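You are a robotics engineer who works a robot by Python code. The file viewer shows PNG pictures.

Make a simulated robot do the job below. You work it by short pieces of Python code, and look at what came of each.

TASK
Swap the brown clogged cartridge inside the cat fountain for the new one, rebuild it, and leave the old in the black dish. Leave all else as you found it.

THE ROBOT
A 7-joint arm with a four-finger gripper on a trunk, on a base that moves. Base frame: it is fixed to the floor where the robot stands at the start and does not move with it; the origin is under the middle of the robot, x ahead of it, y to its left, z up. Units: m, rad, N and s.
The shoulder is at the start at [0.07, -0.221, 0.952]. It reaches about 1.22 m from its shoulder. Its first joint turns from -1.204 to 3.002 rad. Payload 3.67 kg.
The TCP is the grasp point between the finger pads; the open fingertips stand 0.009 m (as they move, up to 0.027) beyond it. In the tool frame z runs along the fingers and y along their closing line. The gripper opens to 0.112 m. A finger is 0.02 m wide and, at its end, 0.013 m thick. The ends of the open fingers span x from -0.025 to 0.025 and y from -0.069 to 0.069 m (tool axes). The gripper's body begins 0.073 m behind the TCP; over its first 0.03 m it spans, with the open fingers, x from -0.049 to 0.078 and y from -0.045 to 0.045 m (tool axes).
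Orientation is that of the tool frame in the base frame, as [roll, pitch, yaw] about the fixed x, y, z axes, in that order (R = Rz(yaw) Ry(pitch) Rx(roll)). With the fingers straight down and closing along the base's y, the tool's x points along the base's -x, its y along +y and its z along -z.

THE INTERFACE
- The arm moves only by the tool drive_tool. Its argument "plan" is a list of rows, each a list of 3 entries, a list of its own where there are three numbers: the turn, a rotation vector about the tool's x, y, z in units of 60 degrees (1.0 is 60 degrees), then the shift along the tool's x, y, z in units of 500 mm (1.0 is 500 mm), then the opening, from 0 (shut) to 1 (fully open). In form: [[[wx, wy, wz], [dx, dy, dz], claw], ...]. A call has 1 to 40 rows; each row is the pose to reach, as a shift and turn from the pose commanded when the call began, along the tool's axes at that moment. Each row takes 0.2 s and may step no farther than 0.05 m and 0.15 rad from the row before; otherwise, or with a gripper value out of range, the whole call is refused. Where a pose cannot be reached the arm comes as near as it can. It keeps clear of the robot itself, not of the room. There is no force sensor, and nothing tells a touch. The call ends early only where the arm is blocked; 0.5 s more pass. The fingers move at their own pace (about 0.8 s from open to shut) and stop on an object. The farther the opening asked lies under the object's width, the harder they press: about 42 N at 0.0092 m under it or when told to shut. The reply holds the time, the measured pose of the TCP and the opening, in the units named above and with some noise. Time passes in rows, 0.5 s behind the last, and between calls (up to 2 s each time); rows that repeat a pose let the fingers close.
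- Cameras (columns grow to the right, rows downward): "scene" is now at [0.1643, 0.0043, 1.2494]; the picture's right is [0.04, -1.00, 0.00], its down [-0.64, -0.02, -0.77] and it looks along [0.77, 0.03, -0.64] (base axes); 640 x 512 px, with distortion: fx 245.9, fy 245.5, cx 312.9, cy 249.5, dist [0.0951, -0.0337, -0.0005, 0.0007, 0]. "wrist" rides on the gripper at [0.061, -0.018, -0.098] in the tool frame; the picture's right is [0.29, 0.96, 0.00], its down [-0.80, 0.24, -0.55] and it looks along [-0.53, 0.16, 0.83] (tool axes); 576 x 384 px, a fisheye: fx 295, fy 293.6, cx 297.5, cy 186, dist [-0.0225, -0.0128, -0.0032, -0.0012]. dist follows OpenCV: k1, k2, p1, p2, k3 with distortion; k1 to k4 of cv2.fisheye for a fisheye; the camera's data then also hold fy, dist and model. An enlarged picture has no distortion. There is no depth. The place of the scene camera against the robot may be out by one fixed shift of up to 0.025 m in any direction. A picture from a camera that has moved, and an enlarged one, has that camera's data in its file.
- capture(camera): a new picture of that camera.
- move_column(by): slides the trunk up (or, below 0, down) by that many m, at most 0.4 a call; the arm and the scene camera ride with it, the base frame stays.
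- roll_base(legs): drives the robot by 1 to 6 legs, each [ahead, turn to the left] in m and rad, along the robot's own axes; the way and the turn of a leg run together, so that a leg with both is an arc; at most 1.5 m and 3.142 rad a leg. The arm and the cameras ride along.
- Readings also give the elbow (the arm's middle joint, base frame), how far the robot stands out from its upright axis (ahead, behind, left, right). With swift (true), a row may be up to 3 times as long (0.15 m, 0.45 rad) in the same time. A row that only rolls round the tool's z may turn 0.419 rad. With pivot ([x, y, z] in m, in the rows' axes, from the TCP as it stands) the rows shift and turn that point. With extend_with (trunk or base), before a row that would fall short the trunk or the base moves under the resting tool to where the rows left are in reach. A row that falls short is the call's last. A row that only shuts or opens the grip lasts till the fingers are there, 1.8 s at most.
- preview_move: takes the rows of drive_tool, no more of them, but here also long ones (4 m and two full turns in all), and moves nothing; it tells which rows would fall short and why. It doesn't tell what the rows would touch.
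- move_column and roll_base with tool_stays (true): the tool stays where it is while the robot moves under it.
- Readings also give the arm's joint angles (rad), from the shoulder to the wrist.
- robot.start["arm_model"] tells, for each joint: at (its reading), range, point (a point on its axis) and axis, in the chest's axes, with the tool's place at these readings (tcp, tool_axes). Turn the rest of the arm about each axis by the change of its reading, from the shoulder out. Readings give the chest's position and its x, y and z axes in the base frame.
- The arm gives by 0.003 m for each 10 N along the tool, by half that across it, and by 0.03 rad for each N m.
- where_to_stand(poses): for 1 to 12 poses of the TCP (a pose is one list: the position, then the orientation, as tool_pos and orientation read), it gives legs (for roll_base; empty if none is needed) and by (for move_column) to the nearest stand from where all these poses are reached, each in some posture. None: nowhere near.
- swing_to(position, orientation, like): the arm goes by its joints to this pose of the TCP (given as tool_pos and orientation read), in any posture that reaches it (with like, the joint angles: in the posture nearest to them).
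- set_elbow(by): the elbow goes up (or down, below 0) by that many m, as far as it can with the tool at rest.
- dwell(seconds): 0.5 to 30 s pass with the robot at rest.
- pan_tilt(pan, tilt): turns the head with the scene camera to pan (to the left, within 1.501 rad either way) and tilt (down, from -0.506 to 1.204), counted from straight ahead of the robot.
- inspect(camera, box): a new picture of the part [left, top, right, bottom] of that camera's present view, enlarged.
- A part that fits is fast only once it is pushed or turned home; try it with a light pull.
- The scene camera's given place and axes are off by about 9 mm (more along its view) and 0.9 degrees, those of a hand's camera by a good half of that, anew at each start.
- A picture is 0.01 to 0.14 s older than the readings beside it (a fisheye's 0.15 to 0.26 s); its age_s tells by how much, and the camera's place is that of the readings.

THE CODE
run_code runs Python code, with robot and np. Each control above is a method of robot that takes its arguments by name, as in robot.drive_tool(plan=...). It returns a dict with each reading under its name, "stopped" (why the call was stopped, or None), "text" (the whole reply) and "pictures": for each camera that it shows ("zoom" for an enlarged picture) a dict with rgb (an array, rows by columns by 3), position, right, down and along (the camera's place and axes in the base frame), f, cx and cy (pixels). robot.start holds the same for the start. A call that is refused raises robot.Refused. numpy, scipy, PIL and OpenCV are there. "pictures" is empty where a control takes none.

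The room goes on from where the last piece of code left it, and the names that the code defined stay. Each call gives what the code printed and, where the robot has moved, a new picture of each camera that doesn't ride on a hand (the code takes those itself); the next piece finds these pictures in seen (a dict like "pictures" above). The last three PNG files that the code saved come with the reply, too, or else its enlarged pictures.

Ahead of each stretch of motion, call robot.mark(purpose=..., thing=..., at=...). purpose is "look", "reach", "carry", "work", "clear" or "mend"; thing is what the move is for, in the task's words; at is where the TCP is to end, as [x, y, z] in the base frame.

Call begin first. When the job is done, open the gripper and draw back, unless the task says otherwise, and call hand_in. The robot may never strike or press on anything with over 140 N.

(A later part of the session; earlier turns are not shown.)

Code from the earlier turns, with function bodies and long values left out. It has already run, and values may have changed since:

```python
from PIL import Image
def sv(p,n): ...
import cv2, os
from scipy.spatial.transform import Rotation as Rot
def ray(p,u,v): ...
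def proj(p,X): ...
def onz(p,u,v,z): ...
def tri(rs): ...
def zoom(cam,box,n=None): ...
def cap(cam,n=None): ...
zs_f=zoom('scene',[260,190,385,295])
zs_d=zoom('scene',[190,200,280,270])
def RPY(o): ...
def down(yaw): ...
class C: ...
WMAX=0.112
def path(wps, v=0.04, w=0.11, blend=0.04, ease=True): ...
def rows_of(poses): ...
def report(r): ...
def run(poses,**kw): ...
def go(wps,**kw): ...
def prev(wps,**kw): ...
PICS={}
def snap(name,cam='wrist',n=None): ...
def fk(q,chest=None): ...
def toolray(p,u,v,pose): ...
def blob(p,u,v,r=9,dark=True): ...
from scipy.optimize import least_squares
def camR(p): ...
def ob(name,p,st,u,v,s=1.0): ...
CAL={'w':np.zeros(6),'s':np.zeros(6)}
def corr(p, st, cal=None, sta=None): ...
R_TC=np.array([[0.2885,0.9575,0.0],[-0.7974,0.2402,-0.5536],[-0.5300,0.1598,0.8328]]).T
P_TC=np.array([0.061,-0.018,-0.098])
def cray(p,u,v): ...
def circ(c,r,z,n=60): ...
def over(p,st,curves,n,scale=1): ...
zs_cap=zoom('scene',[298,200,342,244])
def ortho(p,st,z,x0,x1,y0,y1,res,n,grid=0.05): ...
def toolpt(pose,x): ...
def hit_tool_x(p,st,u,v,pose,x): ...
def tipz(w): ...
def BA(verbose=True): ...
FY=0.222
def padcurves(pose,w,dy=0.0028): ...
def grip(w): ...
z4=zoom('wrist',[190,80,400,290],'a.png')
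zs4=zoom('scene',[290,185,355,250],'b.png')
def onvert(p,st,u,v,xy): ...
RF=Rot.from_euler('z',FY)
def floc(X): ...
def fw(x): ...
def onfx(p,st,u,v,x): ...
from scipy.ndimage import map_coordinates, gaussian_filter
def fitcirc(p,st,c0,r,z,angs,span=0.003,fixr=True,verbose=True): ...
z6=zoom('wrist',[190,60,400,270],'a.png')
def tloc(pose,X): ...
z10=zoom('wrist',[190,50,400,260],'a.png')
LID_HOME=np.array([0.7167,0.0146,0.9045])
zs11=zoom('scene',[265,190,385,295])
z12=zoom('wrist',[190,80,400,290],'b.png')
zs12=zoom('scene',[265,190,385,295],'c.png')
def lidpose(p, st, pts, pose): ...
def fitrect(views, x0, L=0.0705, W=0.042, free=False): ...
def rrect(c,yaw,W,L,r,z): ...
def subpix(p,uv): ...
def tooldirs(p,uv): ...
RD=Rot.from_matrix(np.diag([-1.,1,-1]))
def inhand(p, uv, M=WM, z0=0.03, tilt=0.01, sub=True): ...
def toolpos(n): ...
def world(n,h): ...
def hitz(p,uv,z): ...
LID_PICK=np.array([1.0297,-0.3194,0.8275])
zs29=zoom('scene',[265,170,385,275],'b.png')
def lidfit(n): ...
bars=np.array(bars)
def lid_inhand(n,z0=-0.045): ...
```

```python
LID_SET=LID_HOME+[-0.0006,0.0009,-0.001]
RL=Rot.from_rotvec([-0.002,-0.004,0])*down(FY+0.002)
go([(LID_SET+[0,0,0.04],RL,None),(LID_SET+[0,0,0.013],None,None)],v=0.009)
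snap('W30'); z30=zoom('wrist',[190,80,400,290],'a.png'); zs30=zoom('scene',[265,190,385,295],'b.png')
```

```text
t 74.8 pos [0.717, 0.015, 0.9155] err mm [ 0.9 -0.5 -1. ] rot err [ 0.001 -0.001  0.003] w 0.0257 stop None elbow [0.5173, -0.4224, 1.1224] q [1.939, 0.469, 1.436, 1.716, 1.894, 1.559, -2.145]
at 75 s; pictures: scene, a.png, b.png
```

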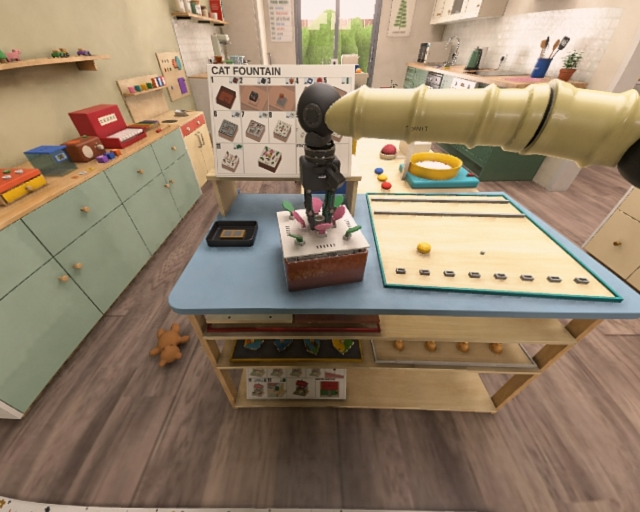

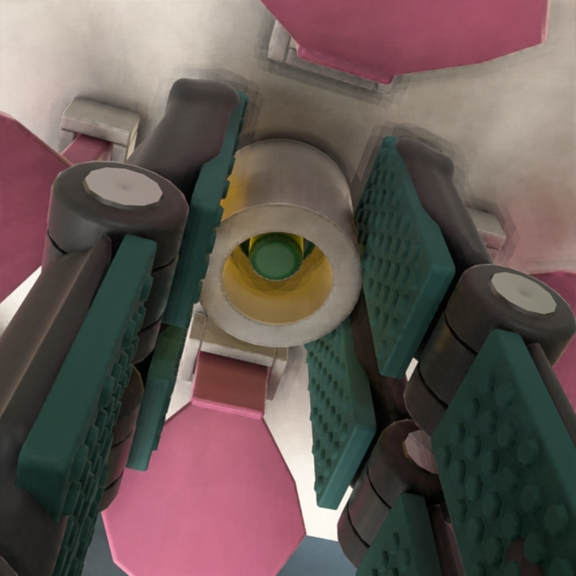

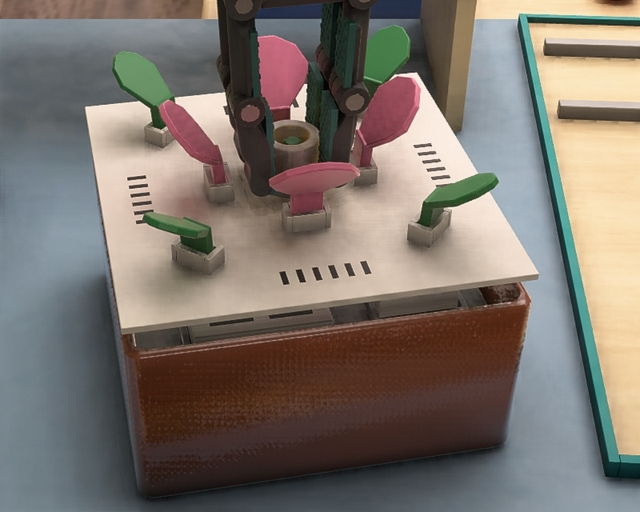

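```python
lidpose(zs30,'S',{'NL':(120,331),'NR':(539,277),'FL':(85,106)},np.array([0.7175,0.014,0.872]))
go([(LID_SET+[0,0,-0.002],None,None)],v=0.004)
snap('W31'); z31=zoom('wrist',[190,80,400,290],'a.png'); zs31=zoom('scene',[265,190,385,295],'b.png'); sv(zs11,'c.png')
print(toolpos('W31'))
```

```text
[ 0.0065 -0.0072  0.2261  0.7162  0.0157  0.8738] [ 0.5 -0.1 -0.6  0.   0.3  0.1 -0.7  0.8  0.9  0.1 -0.1]
t 76.3 pos [0.7153, 0.0146, 0.9012] err mm [-0.8 -0.9 -0.3] rot err [-0.002  0.004  0.001] w 0.0257 stop None elbow [0.5223, -0.4252, 1.1128] q [1.927, 0.469, 1.426, 1.724, 1.883, 1.546, -2.138]
[0.7167 0.0146 0.9012]
at 76 s; pictures: scene, a.png, b.png, c.png
```

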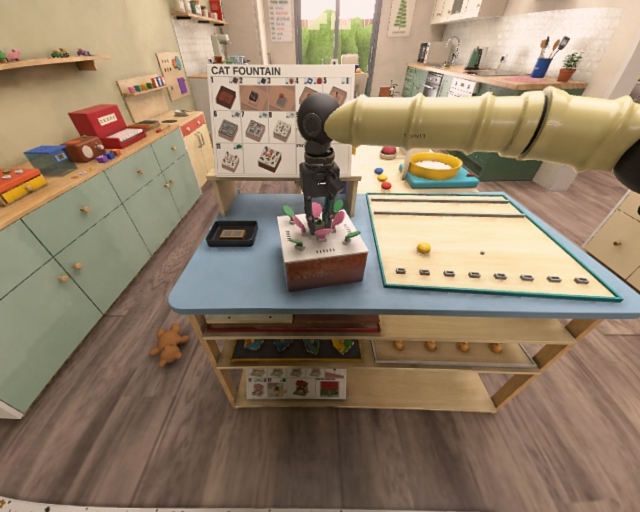

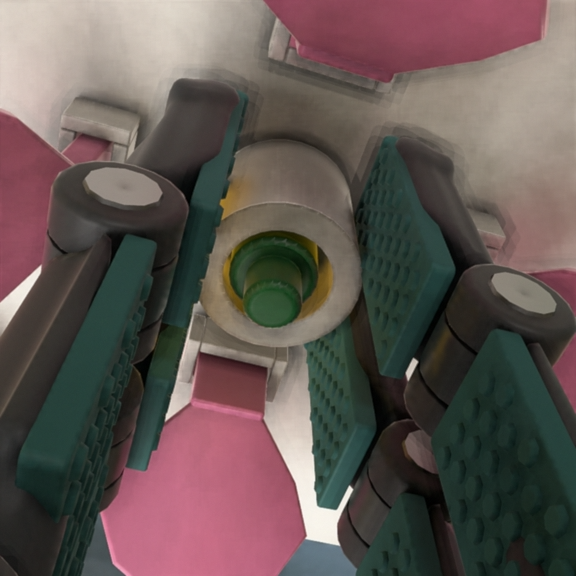

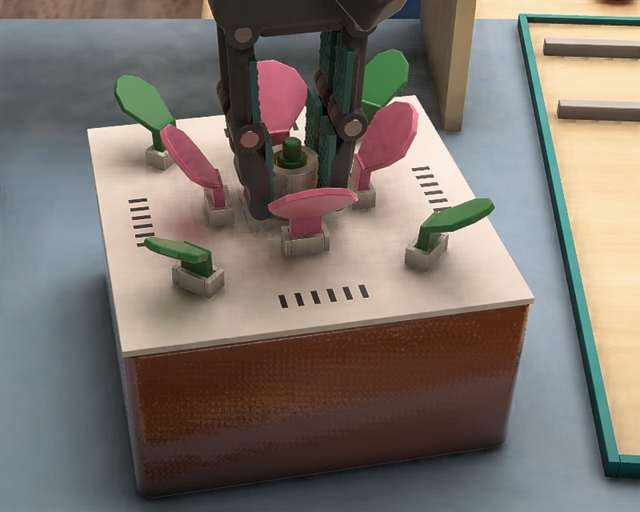

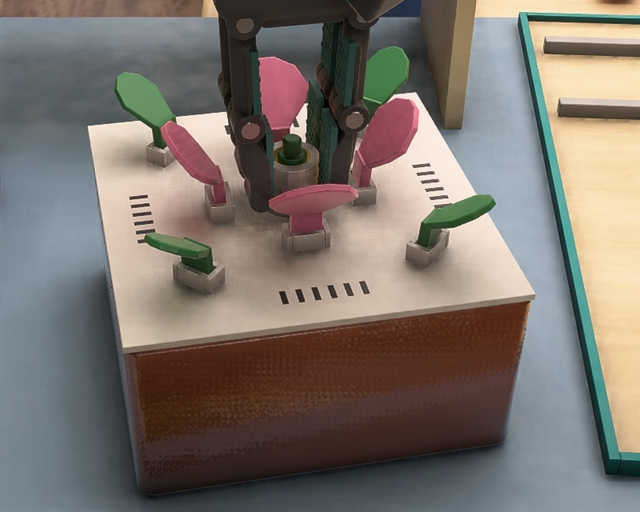

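```python
robot.mark(purpose='work',thing='lid of the cat fountain',at=list(LID_SET+[0,0,-0.005]))
run([(LID_SET+[0,0,-0.0035],C.R,C.w),(LID_SET+[0,0,-0.005],C.R,C.w)])
robot.mark(purpose='clear',thing='lid of the cat fountain',at=list(LID_SET+[0,0,0.06]))
run([(LID_SET+[0,0,-0.001],C.R,C.w),(LID_SET+[0,0,-0.001],C.R,0.038/WMAX),(LID_SET+[0,0,-0.001],C.R,0.038/WMAX)]+[(LID_SET+[0,0,z],C.R,0.038/WMAX) for z in (0.004,0.015,0.03,0.04,0.043)])
snap('W32'); z32=zoom('wrist',[190,50,400,260],'a.png'); zs32=zoom('scene',[295,190,345,240])
robot.mark(purpose='reach',thing='yellow cap of the cat fountain',at=[0.7657,-0.2892,0.796])
go([([0.717,0.0138,0.995],down(FY),None),([0.7657,-0.2892,0.985],None,0.047/WMAX),([0.7657,-0.2892,0.835],None,None)],v=0.045,blend=0.05)
snap('W33'); z33=zoom('wrist',[190,60,400,270],'b.png'); zs33=zoom('scene',[400,215,455,270],'c.png')
print(PICS['W33']['position']-C.R.apply(P_TC),toolpos('W33'))
```

```text
t 77.0 pos [0.7152, 0.0146, 0.9012] err mm [-0.9 -0.9  2.7] rot err [0.    0.    0.001] w 0.0257 stop None elbow [0.5173, -0.4263, 1.1152] q [1.927, 0.469, 1.424, 1.726, 1.881, 1.545, -2.138]
t 79.1 pos [0.7158, 0.0164, 0.946] err mm [-0.3  0.9 -0.5] rot err [0.    0.    0.001] w 0.0381 stop None elbow [0.5159, -0.4235, 1.1352] q [1.97, 0.463, 1.45, 1.695, 1.927, 1.59, -2.154]
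t 82.3 pos [0.7667, -0.2897, 0.8335] err mm [ 1.  -0.5 -1.5] rot err [ 0.004  0.005 -0.001] w 0.0466 stop None elbow [0.4072, -0.6098, 1.0441] q [1.862, 0.906, 1.356, 1.724, 1.756, 1.562, -2.566]
[ 0.7672 -0.2898  0.8346] [ 0.7668 -0.2896  0.834 ]
at 82 s; pictures: scene, a.png, b.png, c.png
```

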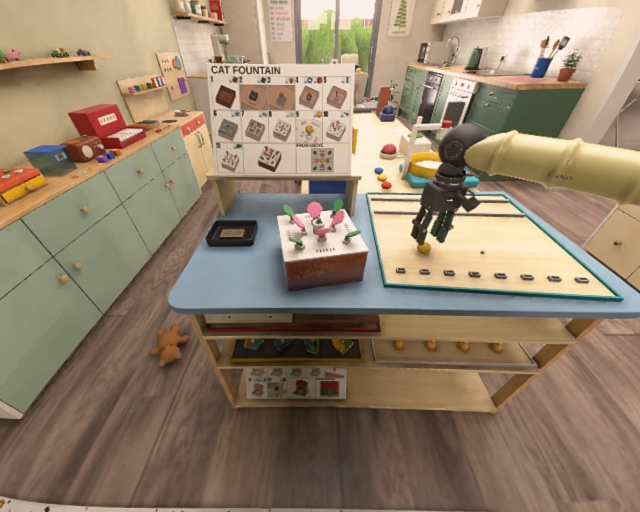

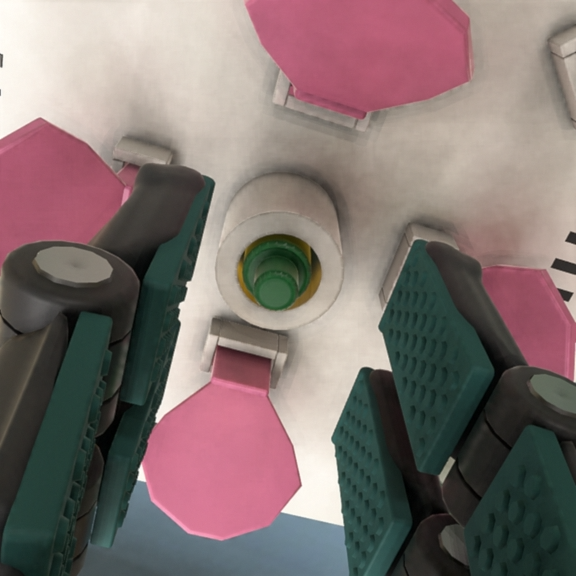

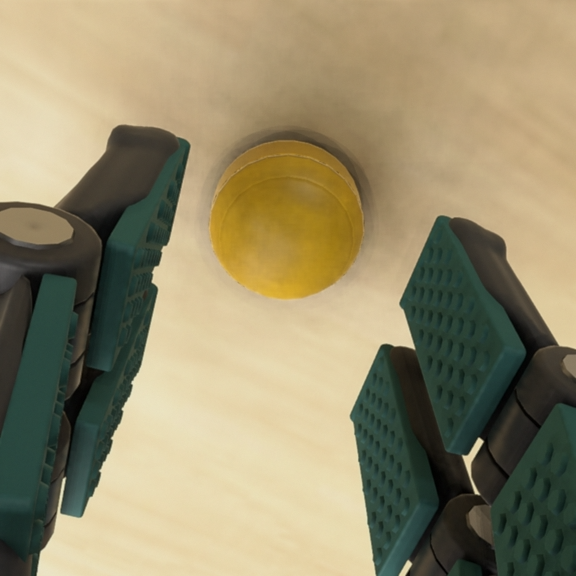

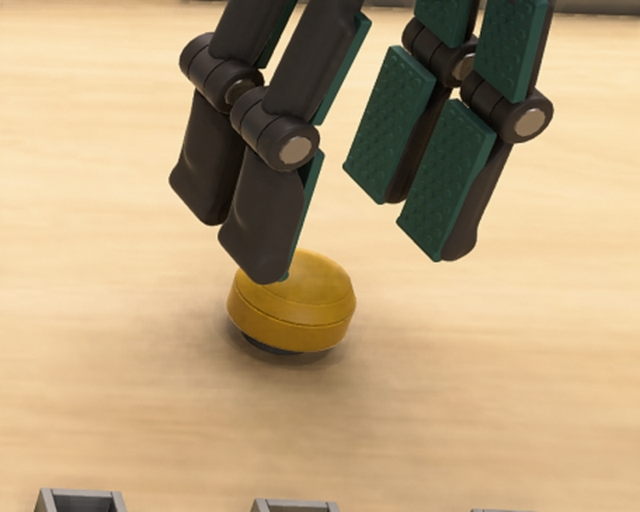

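```python
def handcirc(p,c0,r,z,angs,span=0.002,fixr=True):
    # circle fit in the upright hand frame
    w=CAL['w']; q=dict(p); Rm=RD.as_matrix()@R_TC@Rot.from_rotvec(w[:3]).as_matrix()
    q['position']=RD.apply(P_TC+R_TC@w[3:]); q['right'],q['down'],q['along']=Rm.T
    im=gaussian_filter(p['rgb'].astype(float),(0.8,0.8,0)); pts=[]
    for a in np.radians(angs):
        rr=r+np.linspace(-span,span,61); P=np.stack([c0[0]+rr*np.cos(a),c0[1]+rr*np.sin(a),z+0*rr],1)
        uv=proj(q,P); s=np.stack([map_coordinates(im[...,k],[uv[:,1],uv[:,0]],order=1) for k in range(3)],1)
        pts.append(P[np.argmax(np.linalg.norm(np.gradient(s,axis=0),axis=1)),:2])
    pts=np.array(pts); S=least_squares(lambda x:np.linalg.norm(pts-x[:2],axis=1)-(r if fixr else x[2]),[c0[0],c0[1],r],loss='soft_l1',f_scale=0.0002)
    print((S.x*1e3).round(2),'res',(np.median(abs(S.fun))*1e3).round(2)); return S.x,q
print('cap now'); x,q=handcirc(z33,[0,0],0.018,0.7705-0.834,np.arange(130,230,5),0.0018)
print('cap gripped at first'); handcirc(z4,[0,0],0.018,-0.024,np.arange(135,225,5),0.0015); handcirc(z6,[0,0],0.018,-0.024,np.arange(135,225,5),0.0015)
print('collar W32'); handcirc(z32,[0.001,-0.001],0.015,0.889-0.946,np.arange(0,360,10),0.0025,False)
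print('spigot',hitz(z32,[(274,291)],0.901-0.946)*1e3,'collar W10'); handcirc(z10,[-0.001,0.0],0.015,0.889-0.9435,np.arange(0,360,10),0.0025,False); print(hitz(z10,[(285,281)],0.901-0.9435)*1e3)
print(toolpos('W32'),toolpos('W10'),toolpos('W4'))
im=z33['rgb'].copy()
for c in (circ(x,0.018,0.7705-0.834),circ(x,0.018,0.781-0.834)): cv2.polylines(im,[np.round(proj(q,c)*16).astype(np.int32)],False,(255,0,0),1,cv2.LINE_AA,4)
Image.fromarray(im).save('a.png')
```

```text
cap now
[-1.71  0.71 18.  ] res 0.04
cap gripped at first
[ 0.38  0.71 18.  ] res 0.14
[ 0.3   0.21 18.  ] res 0.08
collar W32
[ 2.97  0.15 15.24] res 0.15
spigot [[  2.2436  -0.8468 -45.    ]] collar W10
[-2.05  0.9  14.82] res 0.12
[[ -1.9655   0.5045 -42.5   ]]
[0.7157 0.0155 0.9459] [0.7183 0.0143 0.9435] [0.7179 0.0126 0.9156]
at 82 s; pictures: a.png
```

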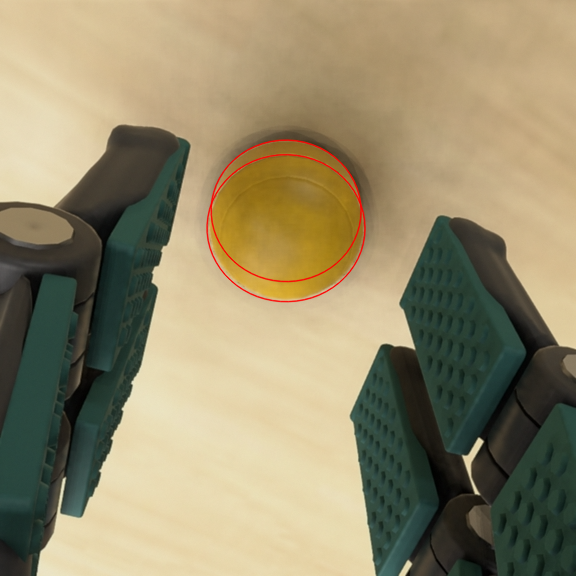

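```python
CAP_PICK=np.array([0.7643,-0.2888,0.7968])
robot.mark(purpose='reach',thing='yellow cap of the cat fountain',at=list(CAP_PICK))
go([(CAP_PICK,None,None)],v=0.013)
grip(0.022)
snap('W34'); z34=zoom('wrist',[190,80,400,290]); zs34=zoom('scene',[400,220,450,270],'a.png')
handcirc(z34,[0,0],0.018,-0.0255,np.arange(135,225,5),0.0015)
robot.mark(purpose='carry',thing='yellow cap of the cat fountain',at=[0.7168,0.0138,0.917])
go([(CAP_PICK+[0,0,0.035],None,None),([0.760,-0.27,0.99],None,None),([0.7168,0.0138,0.995],None,None),([0.7168,0.0138,0.945],None,None)],v=[0.025,0.045,0.045,0.02],blend=0.04)
snap('W35'); z35=zoom('wrist',[190,60,400,270],'b.png'); zs35=zoom('scene',[298,195,342,239],'c.png')
```

```text
t 83.6 pos [0.7635, -0.2884, 0.7962] err mm [-0.8  0.4 -0.6] rot err [ 0.004  0.005 -0.001] w 0.0466 stop None elbow [0.4073, -0.6111, 1.0304] q [1.829, 0.911, 1.33, 1.744, 1.724, 1.511, -2.555]
t 84.3 pos [0.764, -0.2884, 0.7963] err mm [-0.3  0.4 -0.5] rot err [ 0.004  0.005 -0.001] w 0.0332 stop None elbow [0.4073, -0.6111, 1.0304] q [1.829, 0.911, 1.332, 1.742, 1.726, 1.511, -2.557]
[ 1.15 -0.45 18.  ] res 0.4
t 88.0 pos [0.7163, 0.0137, 0.9436] err mm [-0.5 -0.1 -1.4] rot err [-0.     0.003  0.001] w 0.0332 stop None elbow [0.5118, -0.4229, 1.135] q [1.974, 0.466, 1.443, 1.693, 1.934, 1.587, -2.157]
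at 88 s; pictures: scene, a.png, b.png, c.png
```

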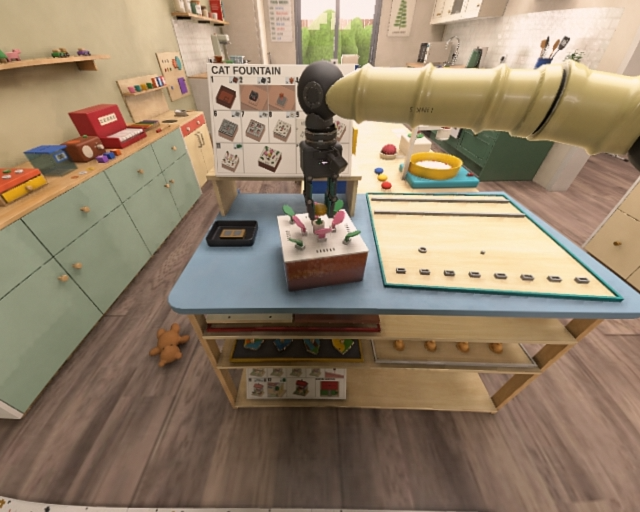

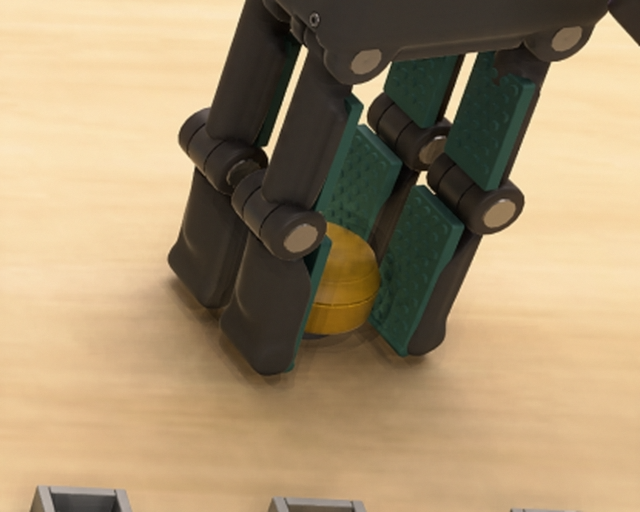

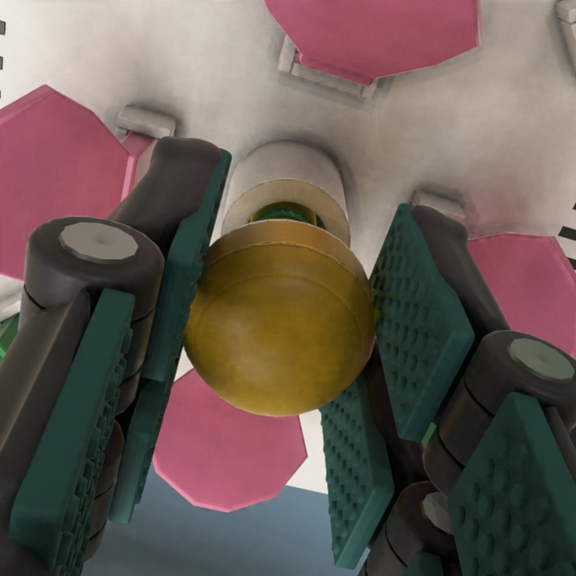

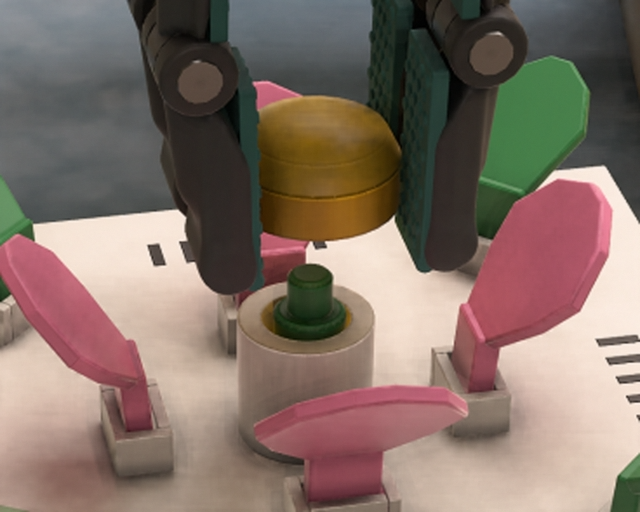

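```python
tz=toolpos('W35')[2]; print(toolpos('W35'),toolpos('W6'))
z35b=zoom('wrist',[250,100,340,220])
print('cap rim'); c1,q=handcirc(z35b,[0.001,0],0.018,-0.0243,np.arange(140,220,4),0.001)
print('cap seam'); c2,_=handcirc(z35b,[0.001,0],0.018,-0.0138,np.arange(140,220,4),0.001)
print('collar top'); c3,_=handcirc(z35b,[0.0,0],0.015,0.889-tz,np.arange(110,250,5),0.002)
print('collar base'); c4,_=handcirc(z35b,[0.0,0],0.015,0.8595-tz,np.arange(130,230,5),0.002)
print('ref W32'); handcirc(z32,[0.003,0],0.015,0.889-0.9459,np.arange(110,250,5),0.002); handcirc(z32,[0.003,0],0.015,0.8595-0.9459,np.arange(130,230,5),0.002)
handcirc(z32,[0.0022,-0.0008],0.005,0.8995-0.9459,np.arange(-100,100,10),0.001)
print('ref W4 (cap home)'); handcirc(z4,[0.0003,0],0.018,-0.0243,np.arange(140,220,4),0.001); handcirc(z4,[0,0],0.015,0.8595-0.9156,np.arange(130,230,5),0.002)
im=z35b['rgb'].copy()
for c in (circ(c1,0.018,-0.0243),circ(c2,0.018,-0.0138),circ(c3,0.015,0.889-tz),circ(c4,0.015,0.8595-tz),circ(c3[:2]+[-0.0007,-0.001],0.008,0.8895-tz)): cv2.polylines(im,[np.round(proj(q,c)*16).astype(np.int32)],False,(255,0,0),1,cv2.LINE_AA,4)
Image.fromarray(im).resize((864,864)).save('a.png')
```

```text
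[0.7169 0.0136 0.9439] [0.7174 0.013  0.9466]
cap rim
[ 1.38  0.32 18.  ] res 0.04
cap seam
[ 1.53  0.15 18.  ] res 0.1
collar top
[ 1.2   1.57 15.  ] res 0.05
collar base
[-0.23 -0.17 15.  ] res 0.38
ref W32
[ 2.75  0.16 15.  ] res 0.13
[ 2.79  1.   15.  ] res 0.21
[ 2.68 -0.57  5.  ] res 0.06
ref W4 (cap home)
[ 0.55  0.69 18.  ] res 0.18
[ 0.58  1.86 15.  ] res 0.21
at 88 s; pictures: a.png
```

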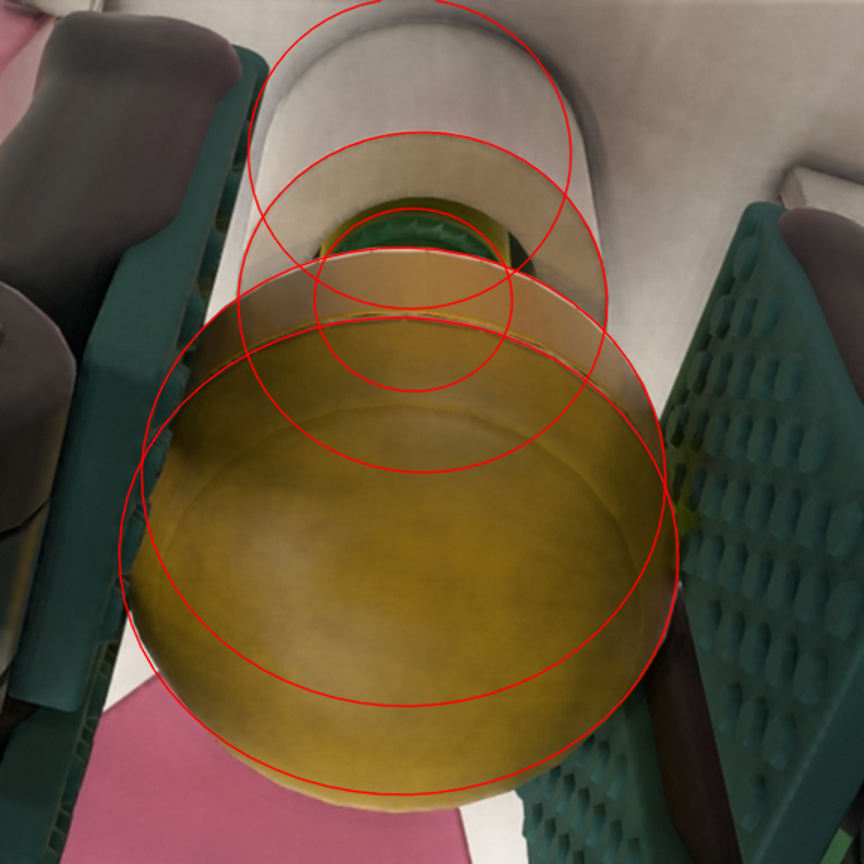

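```python
CAP_SET=C.p+RF.apply([-0.0004,0.0004,0]); CAP_SET[2]=0.916
robot.mark(purpose='carry',thing='yellow cap of the cat fountain',at=list(CAP_SET))
go([(CAP_SET+[0,0,0.014],None,None),(CAP_SET,None,None)],v=[0.008,0.0035])
snap('W36'); z36=zoom('wrist',[190,80,400,290],'a.png'); zs36=zoom('scene',[290,185,355,250],'b.png'); sv(zs4,'c.png'); print(toolpos('W36'))
```

```text
t 89.7 pos [0.7165, 0.0147, 0.9188] err mm [0.2 0.6 2.8] rot err [-0.003  0.     0.003] w 0.0332 stop None elbow [0.5172, -0.424, 1.1272] q [1.951, 0.469, 1.424, 1.716, 1.909, 1.555, -2.147]
[0.7165 0.0141 0.9177]
at 90 s; pictures: scene, a.png, b.png, c.png
```

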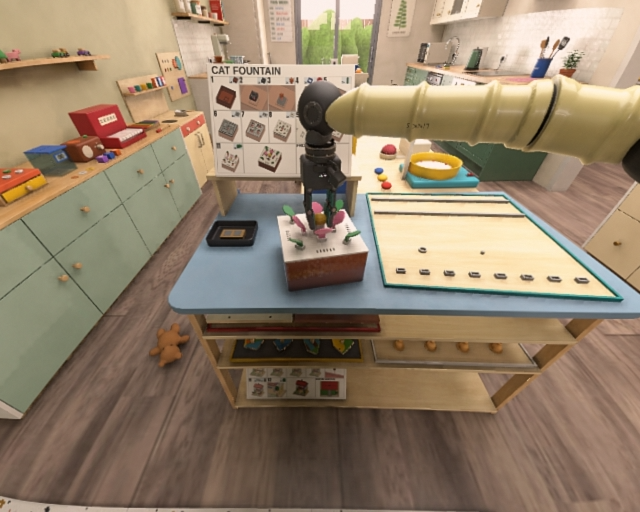

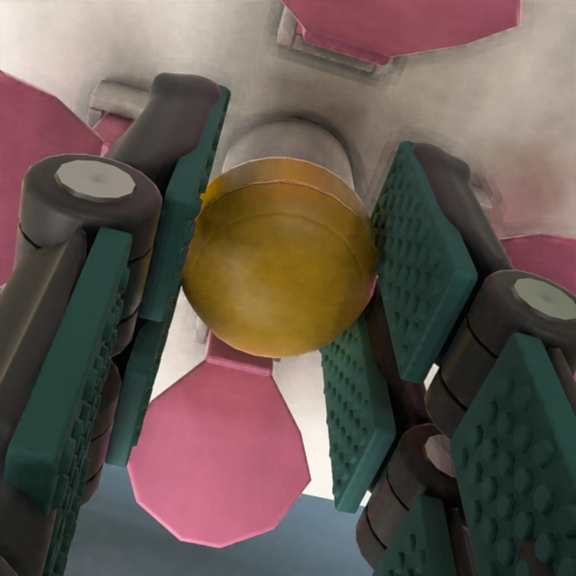

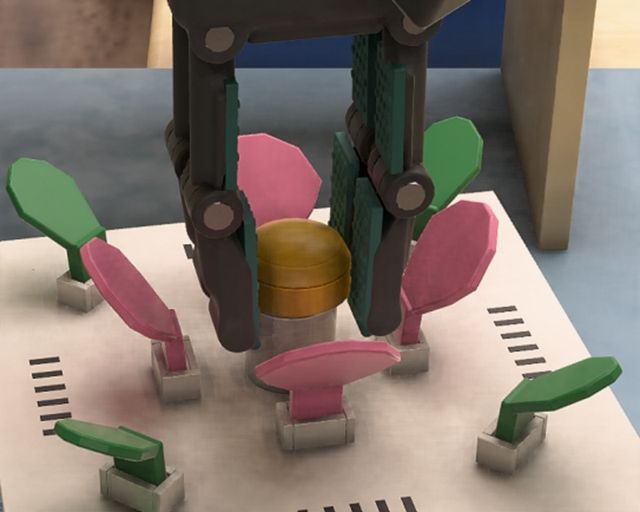

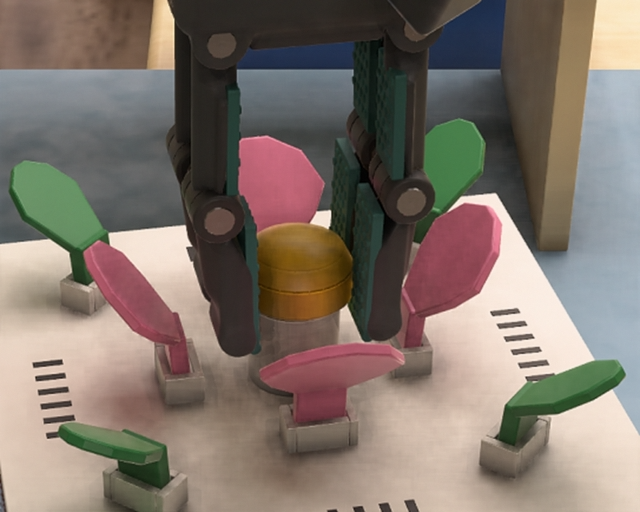

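```python
robot.mark(purpose='work',thing='yellow cap of the cat fountain',at=list(CAP_SET+[0,0,-0.006]))
run([(CAP_SET+[0,0,z],C.R,C.w) for z in (-0.002,-0.004,-0.006)])
snap('W37'); z37=zoom('wrist',[190,80,400,290]); zs37=zoom('scene',[298,200,342,244],'a.png'); sv(zs_cap,'b.png'); print(toolpos('W37'))
```

```text
t 90.6 pos [0.7158, 0.0142, 0.9153] err mm [-0.5  0.1  5.3] rot err [-0.003 -0.003 -0.001] w 0.0332 stop None elbow [0.5202, -0.4233, 1.1211] q [1.937, 0.471, 1.438, 1.717, 1.895, 1.562, -2.142]
[0.7164 0.0137 0.9162]
at 91 s; pictures: scene, a.png, b.png
```

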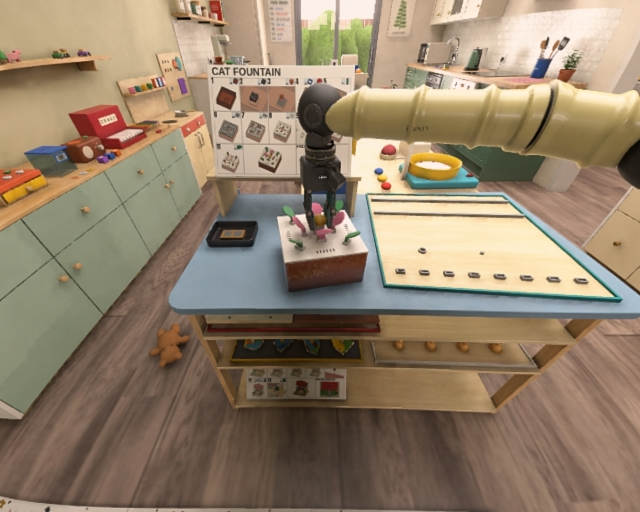

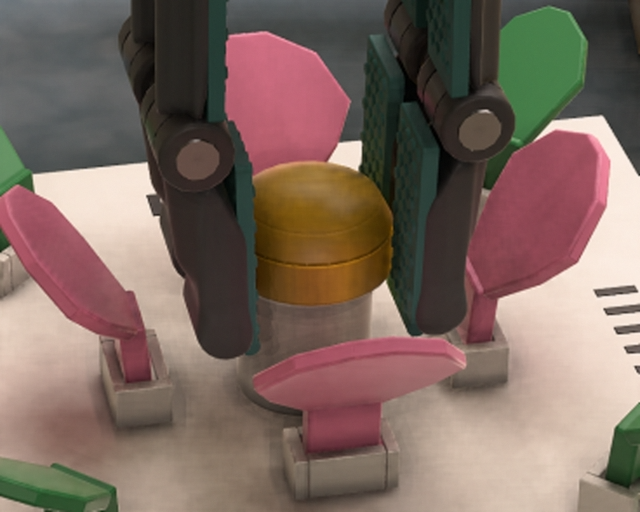

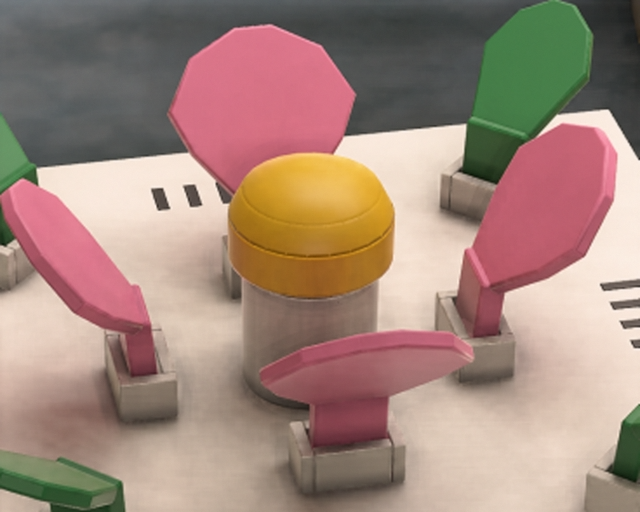

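```python
robot.mark(purpose='work',thing='yellow cap of the cat fountain',at=list(CAP_SET+[0,0,0.011]))
run([(CAP_SET+[0,0,z],C.R,C.w) for z in (-0.003,0.0,0.002,0.005,0.008,0.011)])
snap('W38'); z38=zoom('wrist',[190,80,400,290],'b.png'); zs38=zoom('scene',[298,200,342,244],'a.png'); print(toolpos('W38'))
```

```text
t 92.1 pos [0.7156, 0.0143, 0.9265] err mm [-0.7  0.2 -0.5] rot err [-0.     0.003  0.002] w 0.0332 stop None elbow [0.5194, -0.4264, 1.126] q [1.948, 0.469, 1.443, 1.71, 1.909, 1.573, -2.145]
[0.716  0.0138 0.9267]
at 92 s; pictures: scene, b.png, a.png
```

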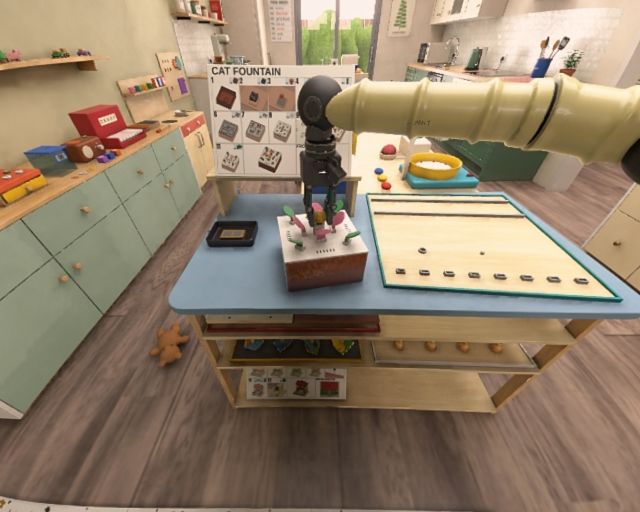

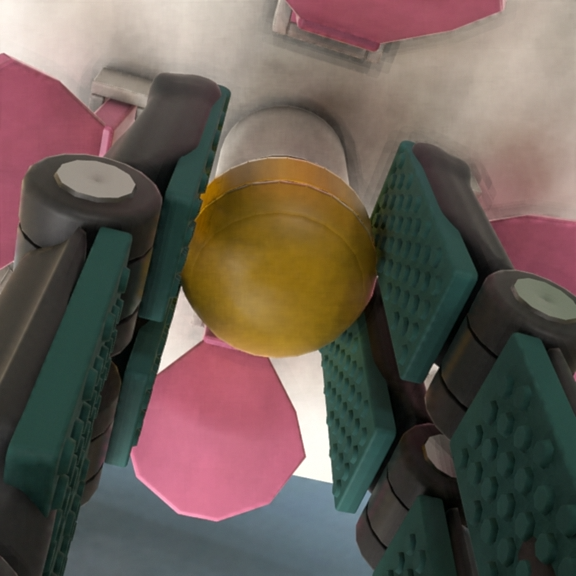

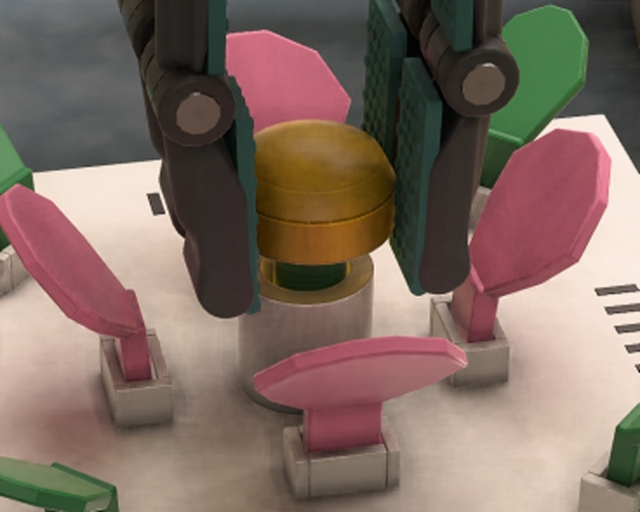

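```python
robot.mark(purpose='work',thing='yellow cap of the cat fountain',at=list(CAP_SET+[0,0,-0.006]))
run([(CAP_SET+[0,0,z],C.R,C.w) for z in (0.008,0.005,0.002,-0.001,-0.004,-0.006)])
snap('W39'); zs39=zoom('scene',[298,200,342,244],'a.png'); print(toolpos('W39'))
```

```text
t 93.6 pos [0.7148, 0.0143, 0.9156] err mm [-1.5  0.2  5.6] rot err [-0.003 -0.003  0.001] w 0.0332 stop None elbow [0.5215, -0.424, 1.1201] q [1.939, 0.469, 1.435, 1.717, 1.895, 1.56, -2.142]
[0.7154 0.0139 0.9162]
at 94 s; pictures: scene, a.png
```

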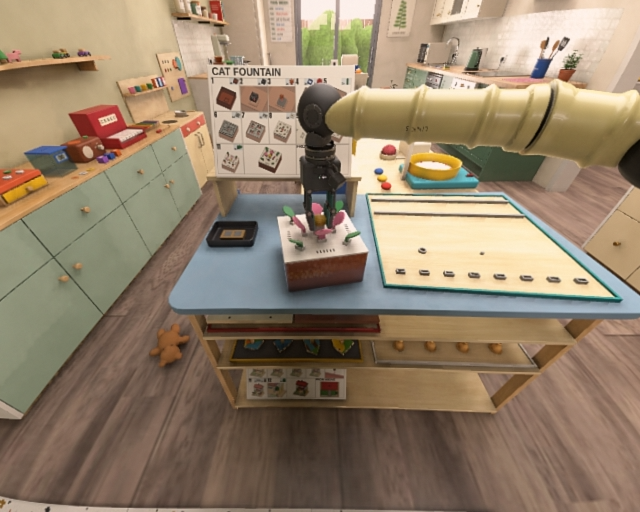

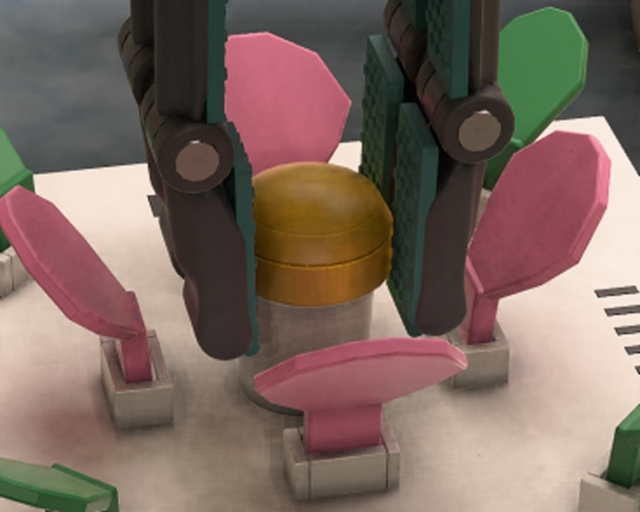

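```python
robot.mark(purpose='clear',thing='yellow cap of the cat fountain',at=[0.60,-0.02,1.07])
run([(CAP_SET+[0,0,-0.001],C.R,C.w),(CAP_SET+[0,0,-0.001],C.R,0.046/WMAX),(CAP_SET+[0,0,-0.001],C.R,0.046/WMAX)])
go([(CAP_SET+[0,0,0.045],None,None),(CAP_SET+[-0.005,0,0.11],None,0.7),([0.60,-0.02,1.07],None,1.0)],v=[0.018,0.04,0.04])
snap('W40',n='c.png')
zf=zoom('scene',[260,190,385,295]); zc=zoom('scene',[298,200,342,244]); zd=zoom('scene',[190,200,280,270])
Image.fromarray(np.vstack([np.hstack([zs_f['rgb'],zf['rgb']]),np.hstack([zs_cap['rgb'],zc['rgb']])])).save('a.png')
Image.fromarray(np.hstack([zs_d['rgb'],zd['rgb']])).save('b.png')
```

```text
t 94.5 pos [0.7159, 0.0139, 0.9141] err mm [-0.4 -0.2 -0.9] rot err [-0.001 -0.002  0.001] w 0.0456 stop None elbow [0.5202, -0.4268, 1.1218] q [1.937, 0.471, 1.433, 1.721, 1.895, 1.557, -2.14]
t 97.0 pos [0.6001, -0.0202, 1.0695] err mm [ 0.1 -0.2 -0.5] rot err [ 0.006 -0.005  0.001] w 0.112 stop None elbow [0.4586, -0.4716, 1.195] q [2.136, 0.572, 1.56, 1.866, 2.11, 1.703, -2.035]
at 97 s; pictures: scene, c.png, a.png, b.png
```

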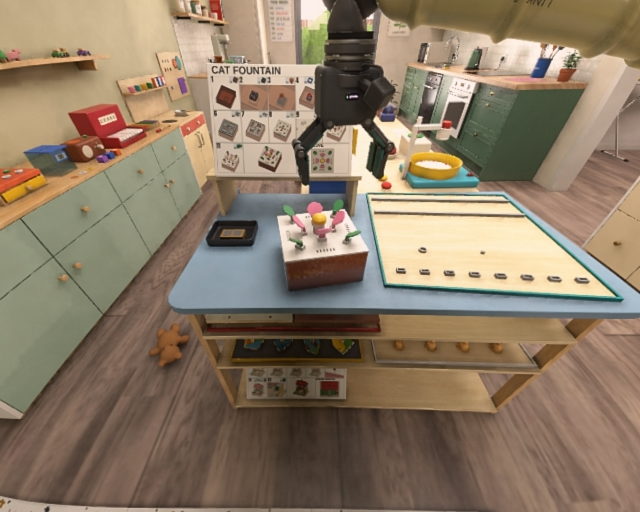

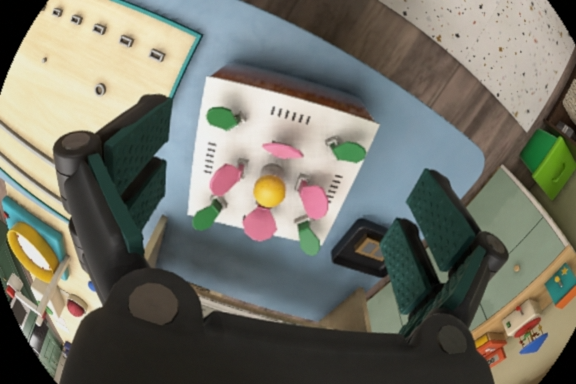

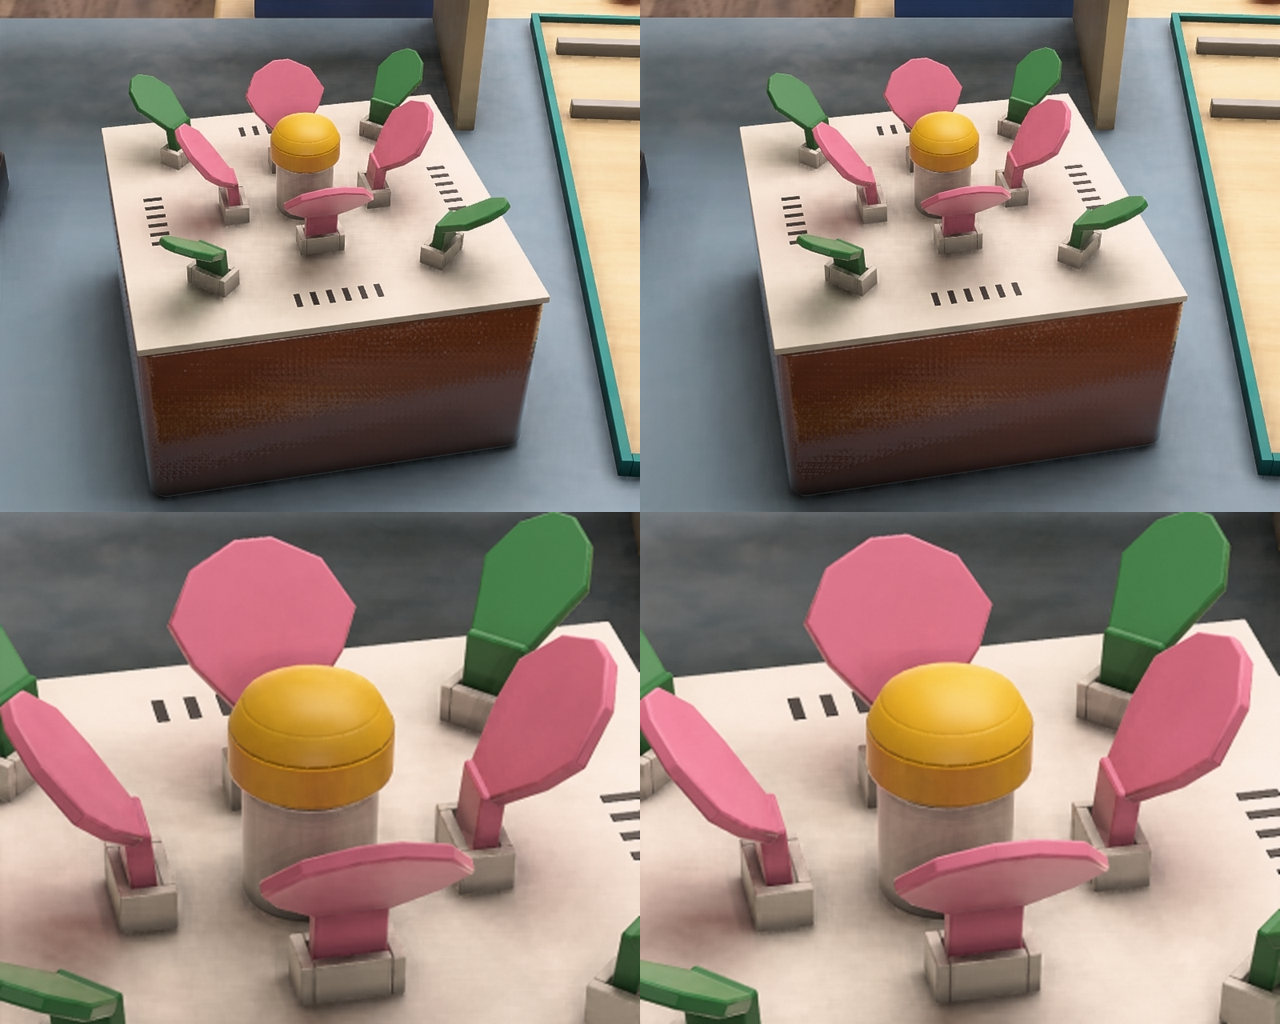

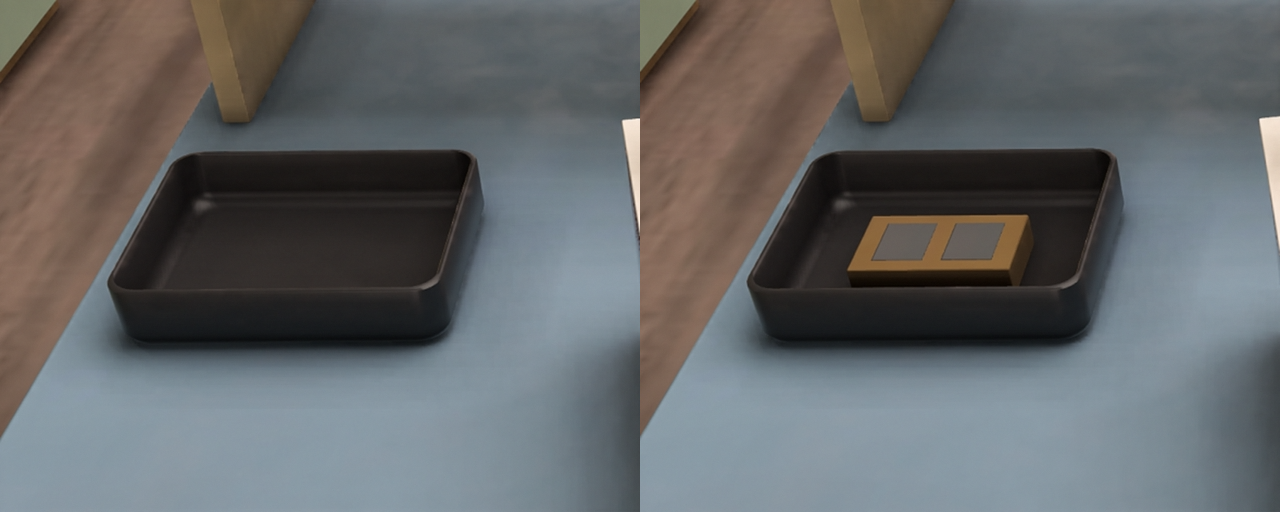

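Request:
hand_in()

```text
Handed in.
```

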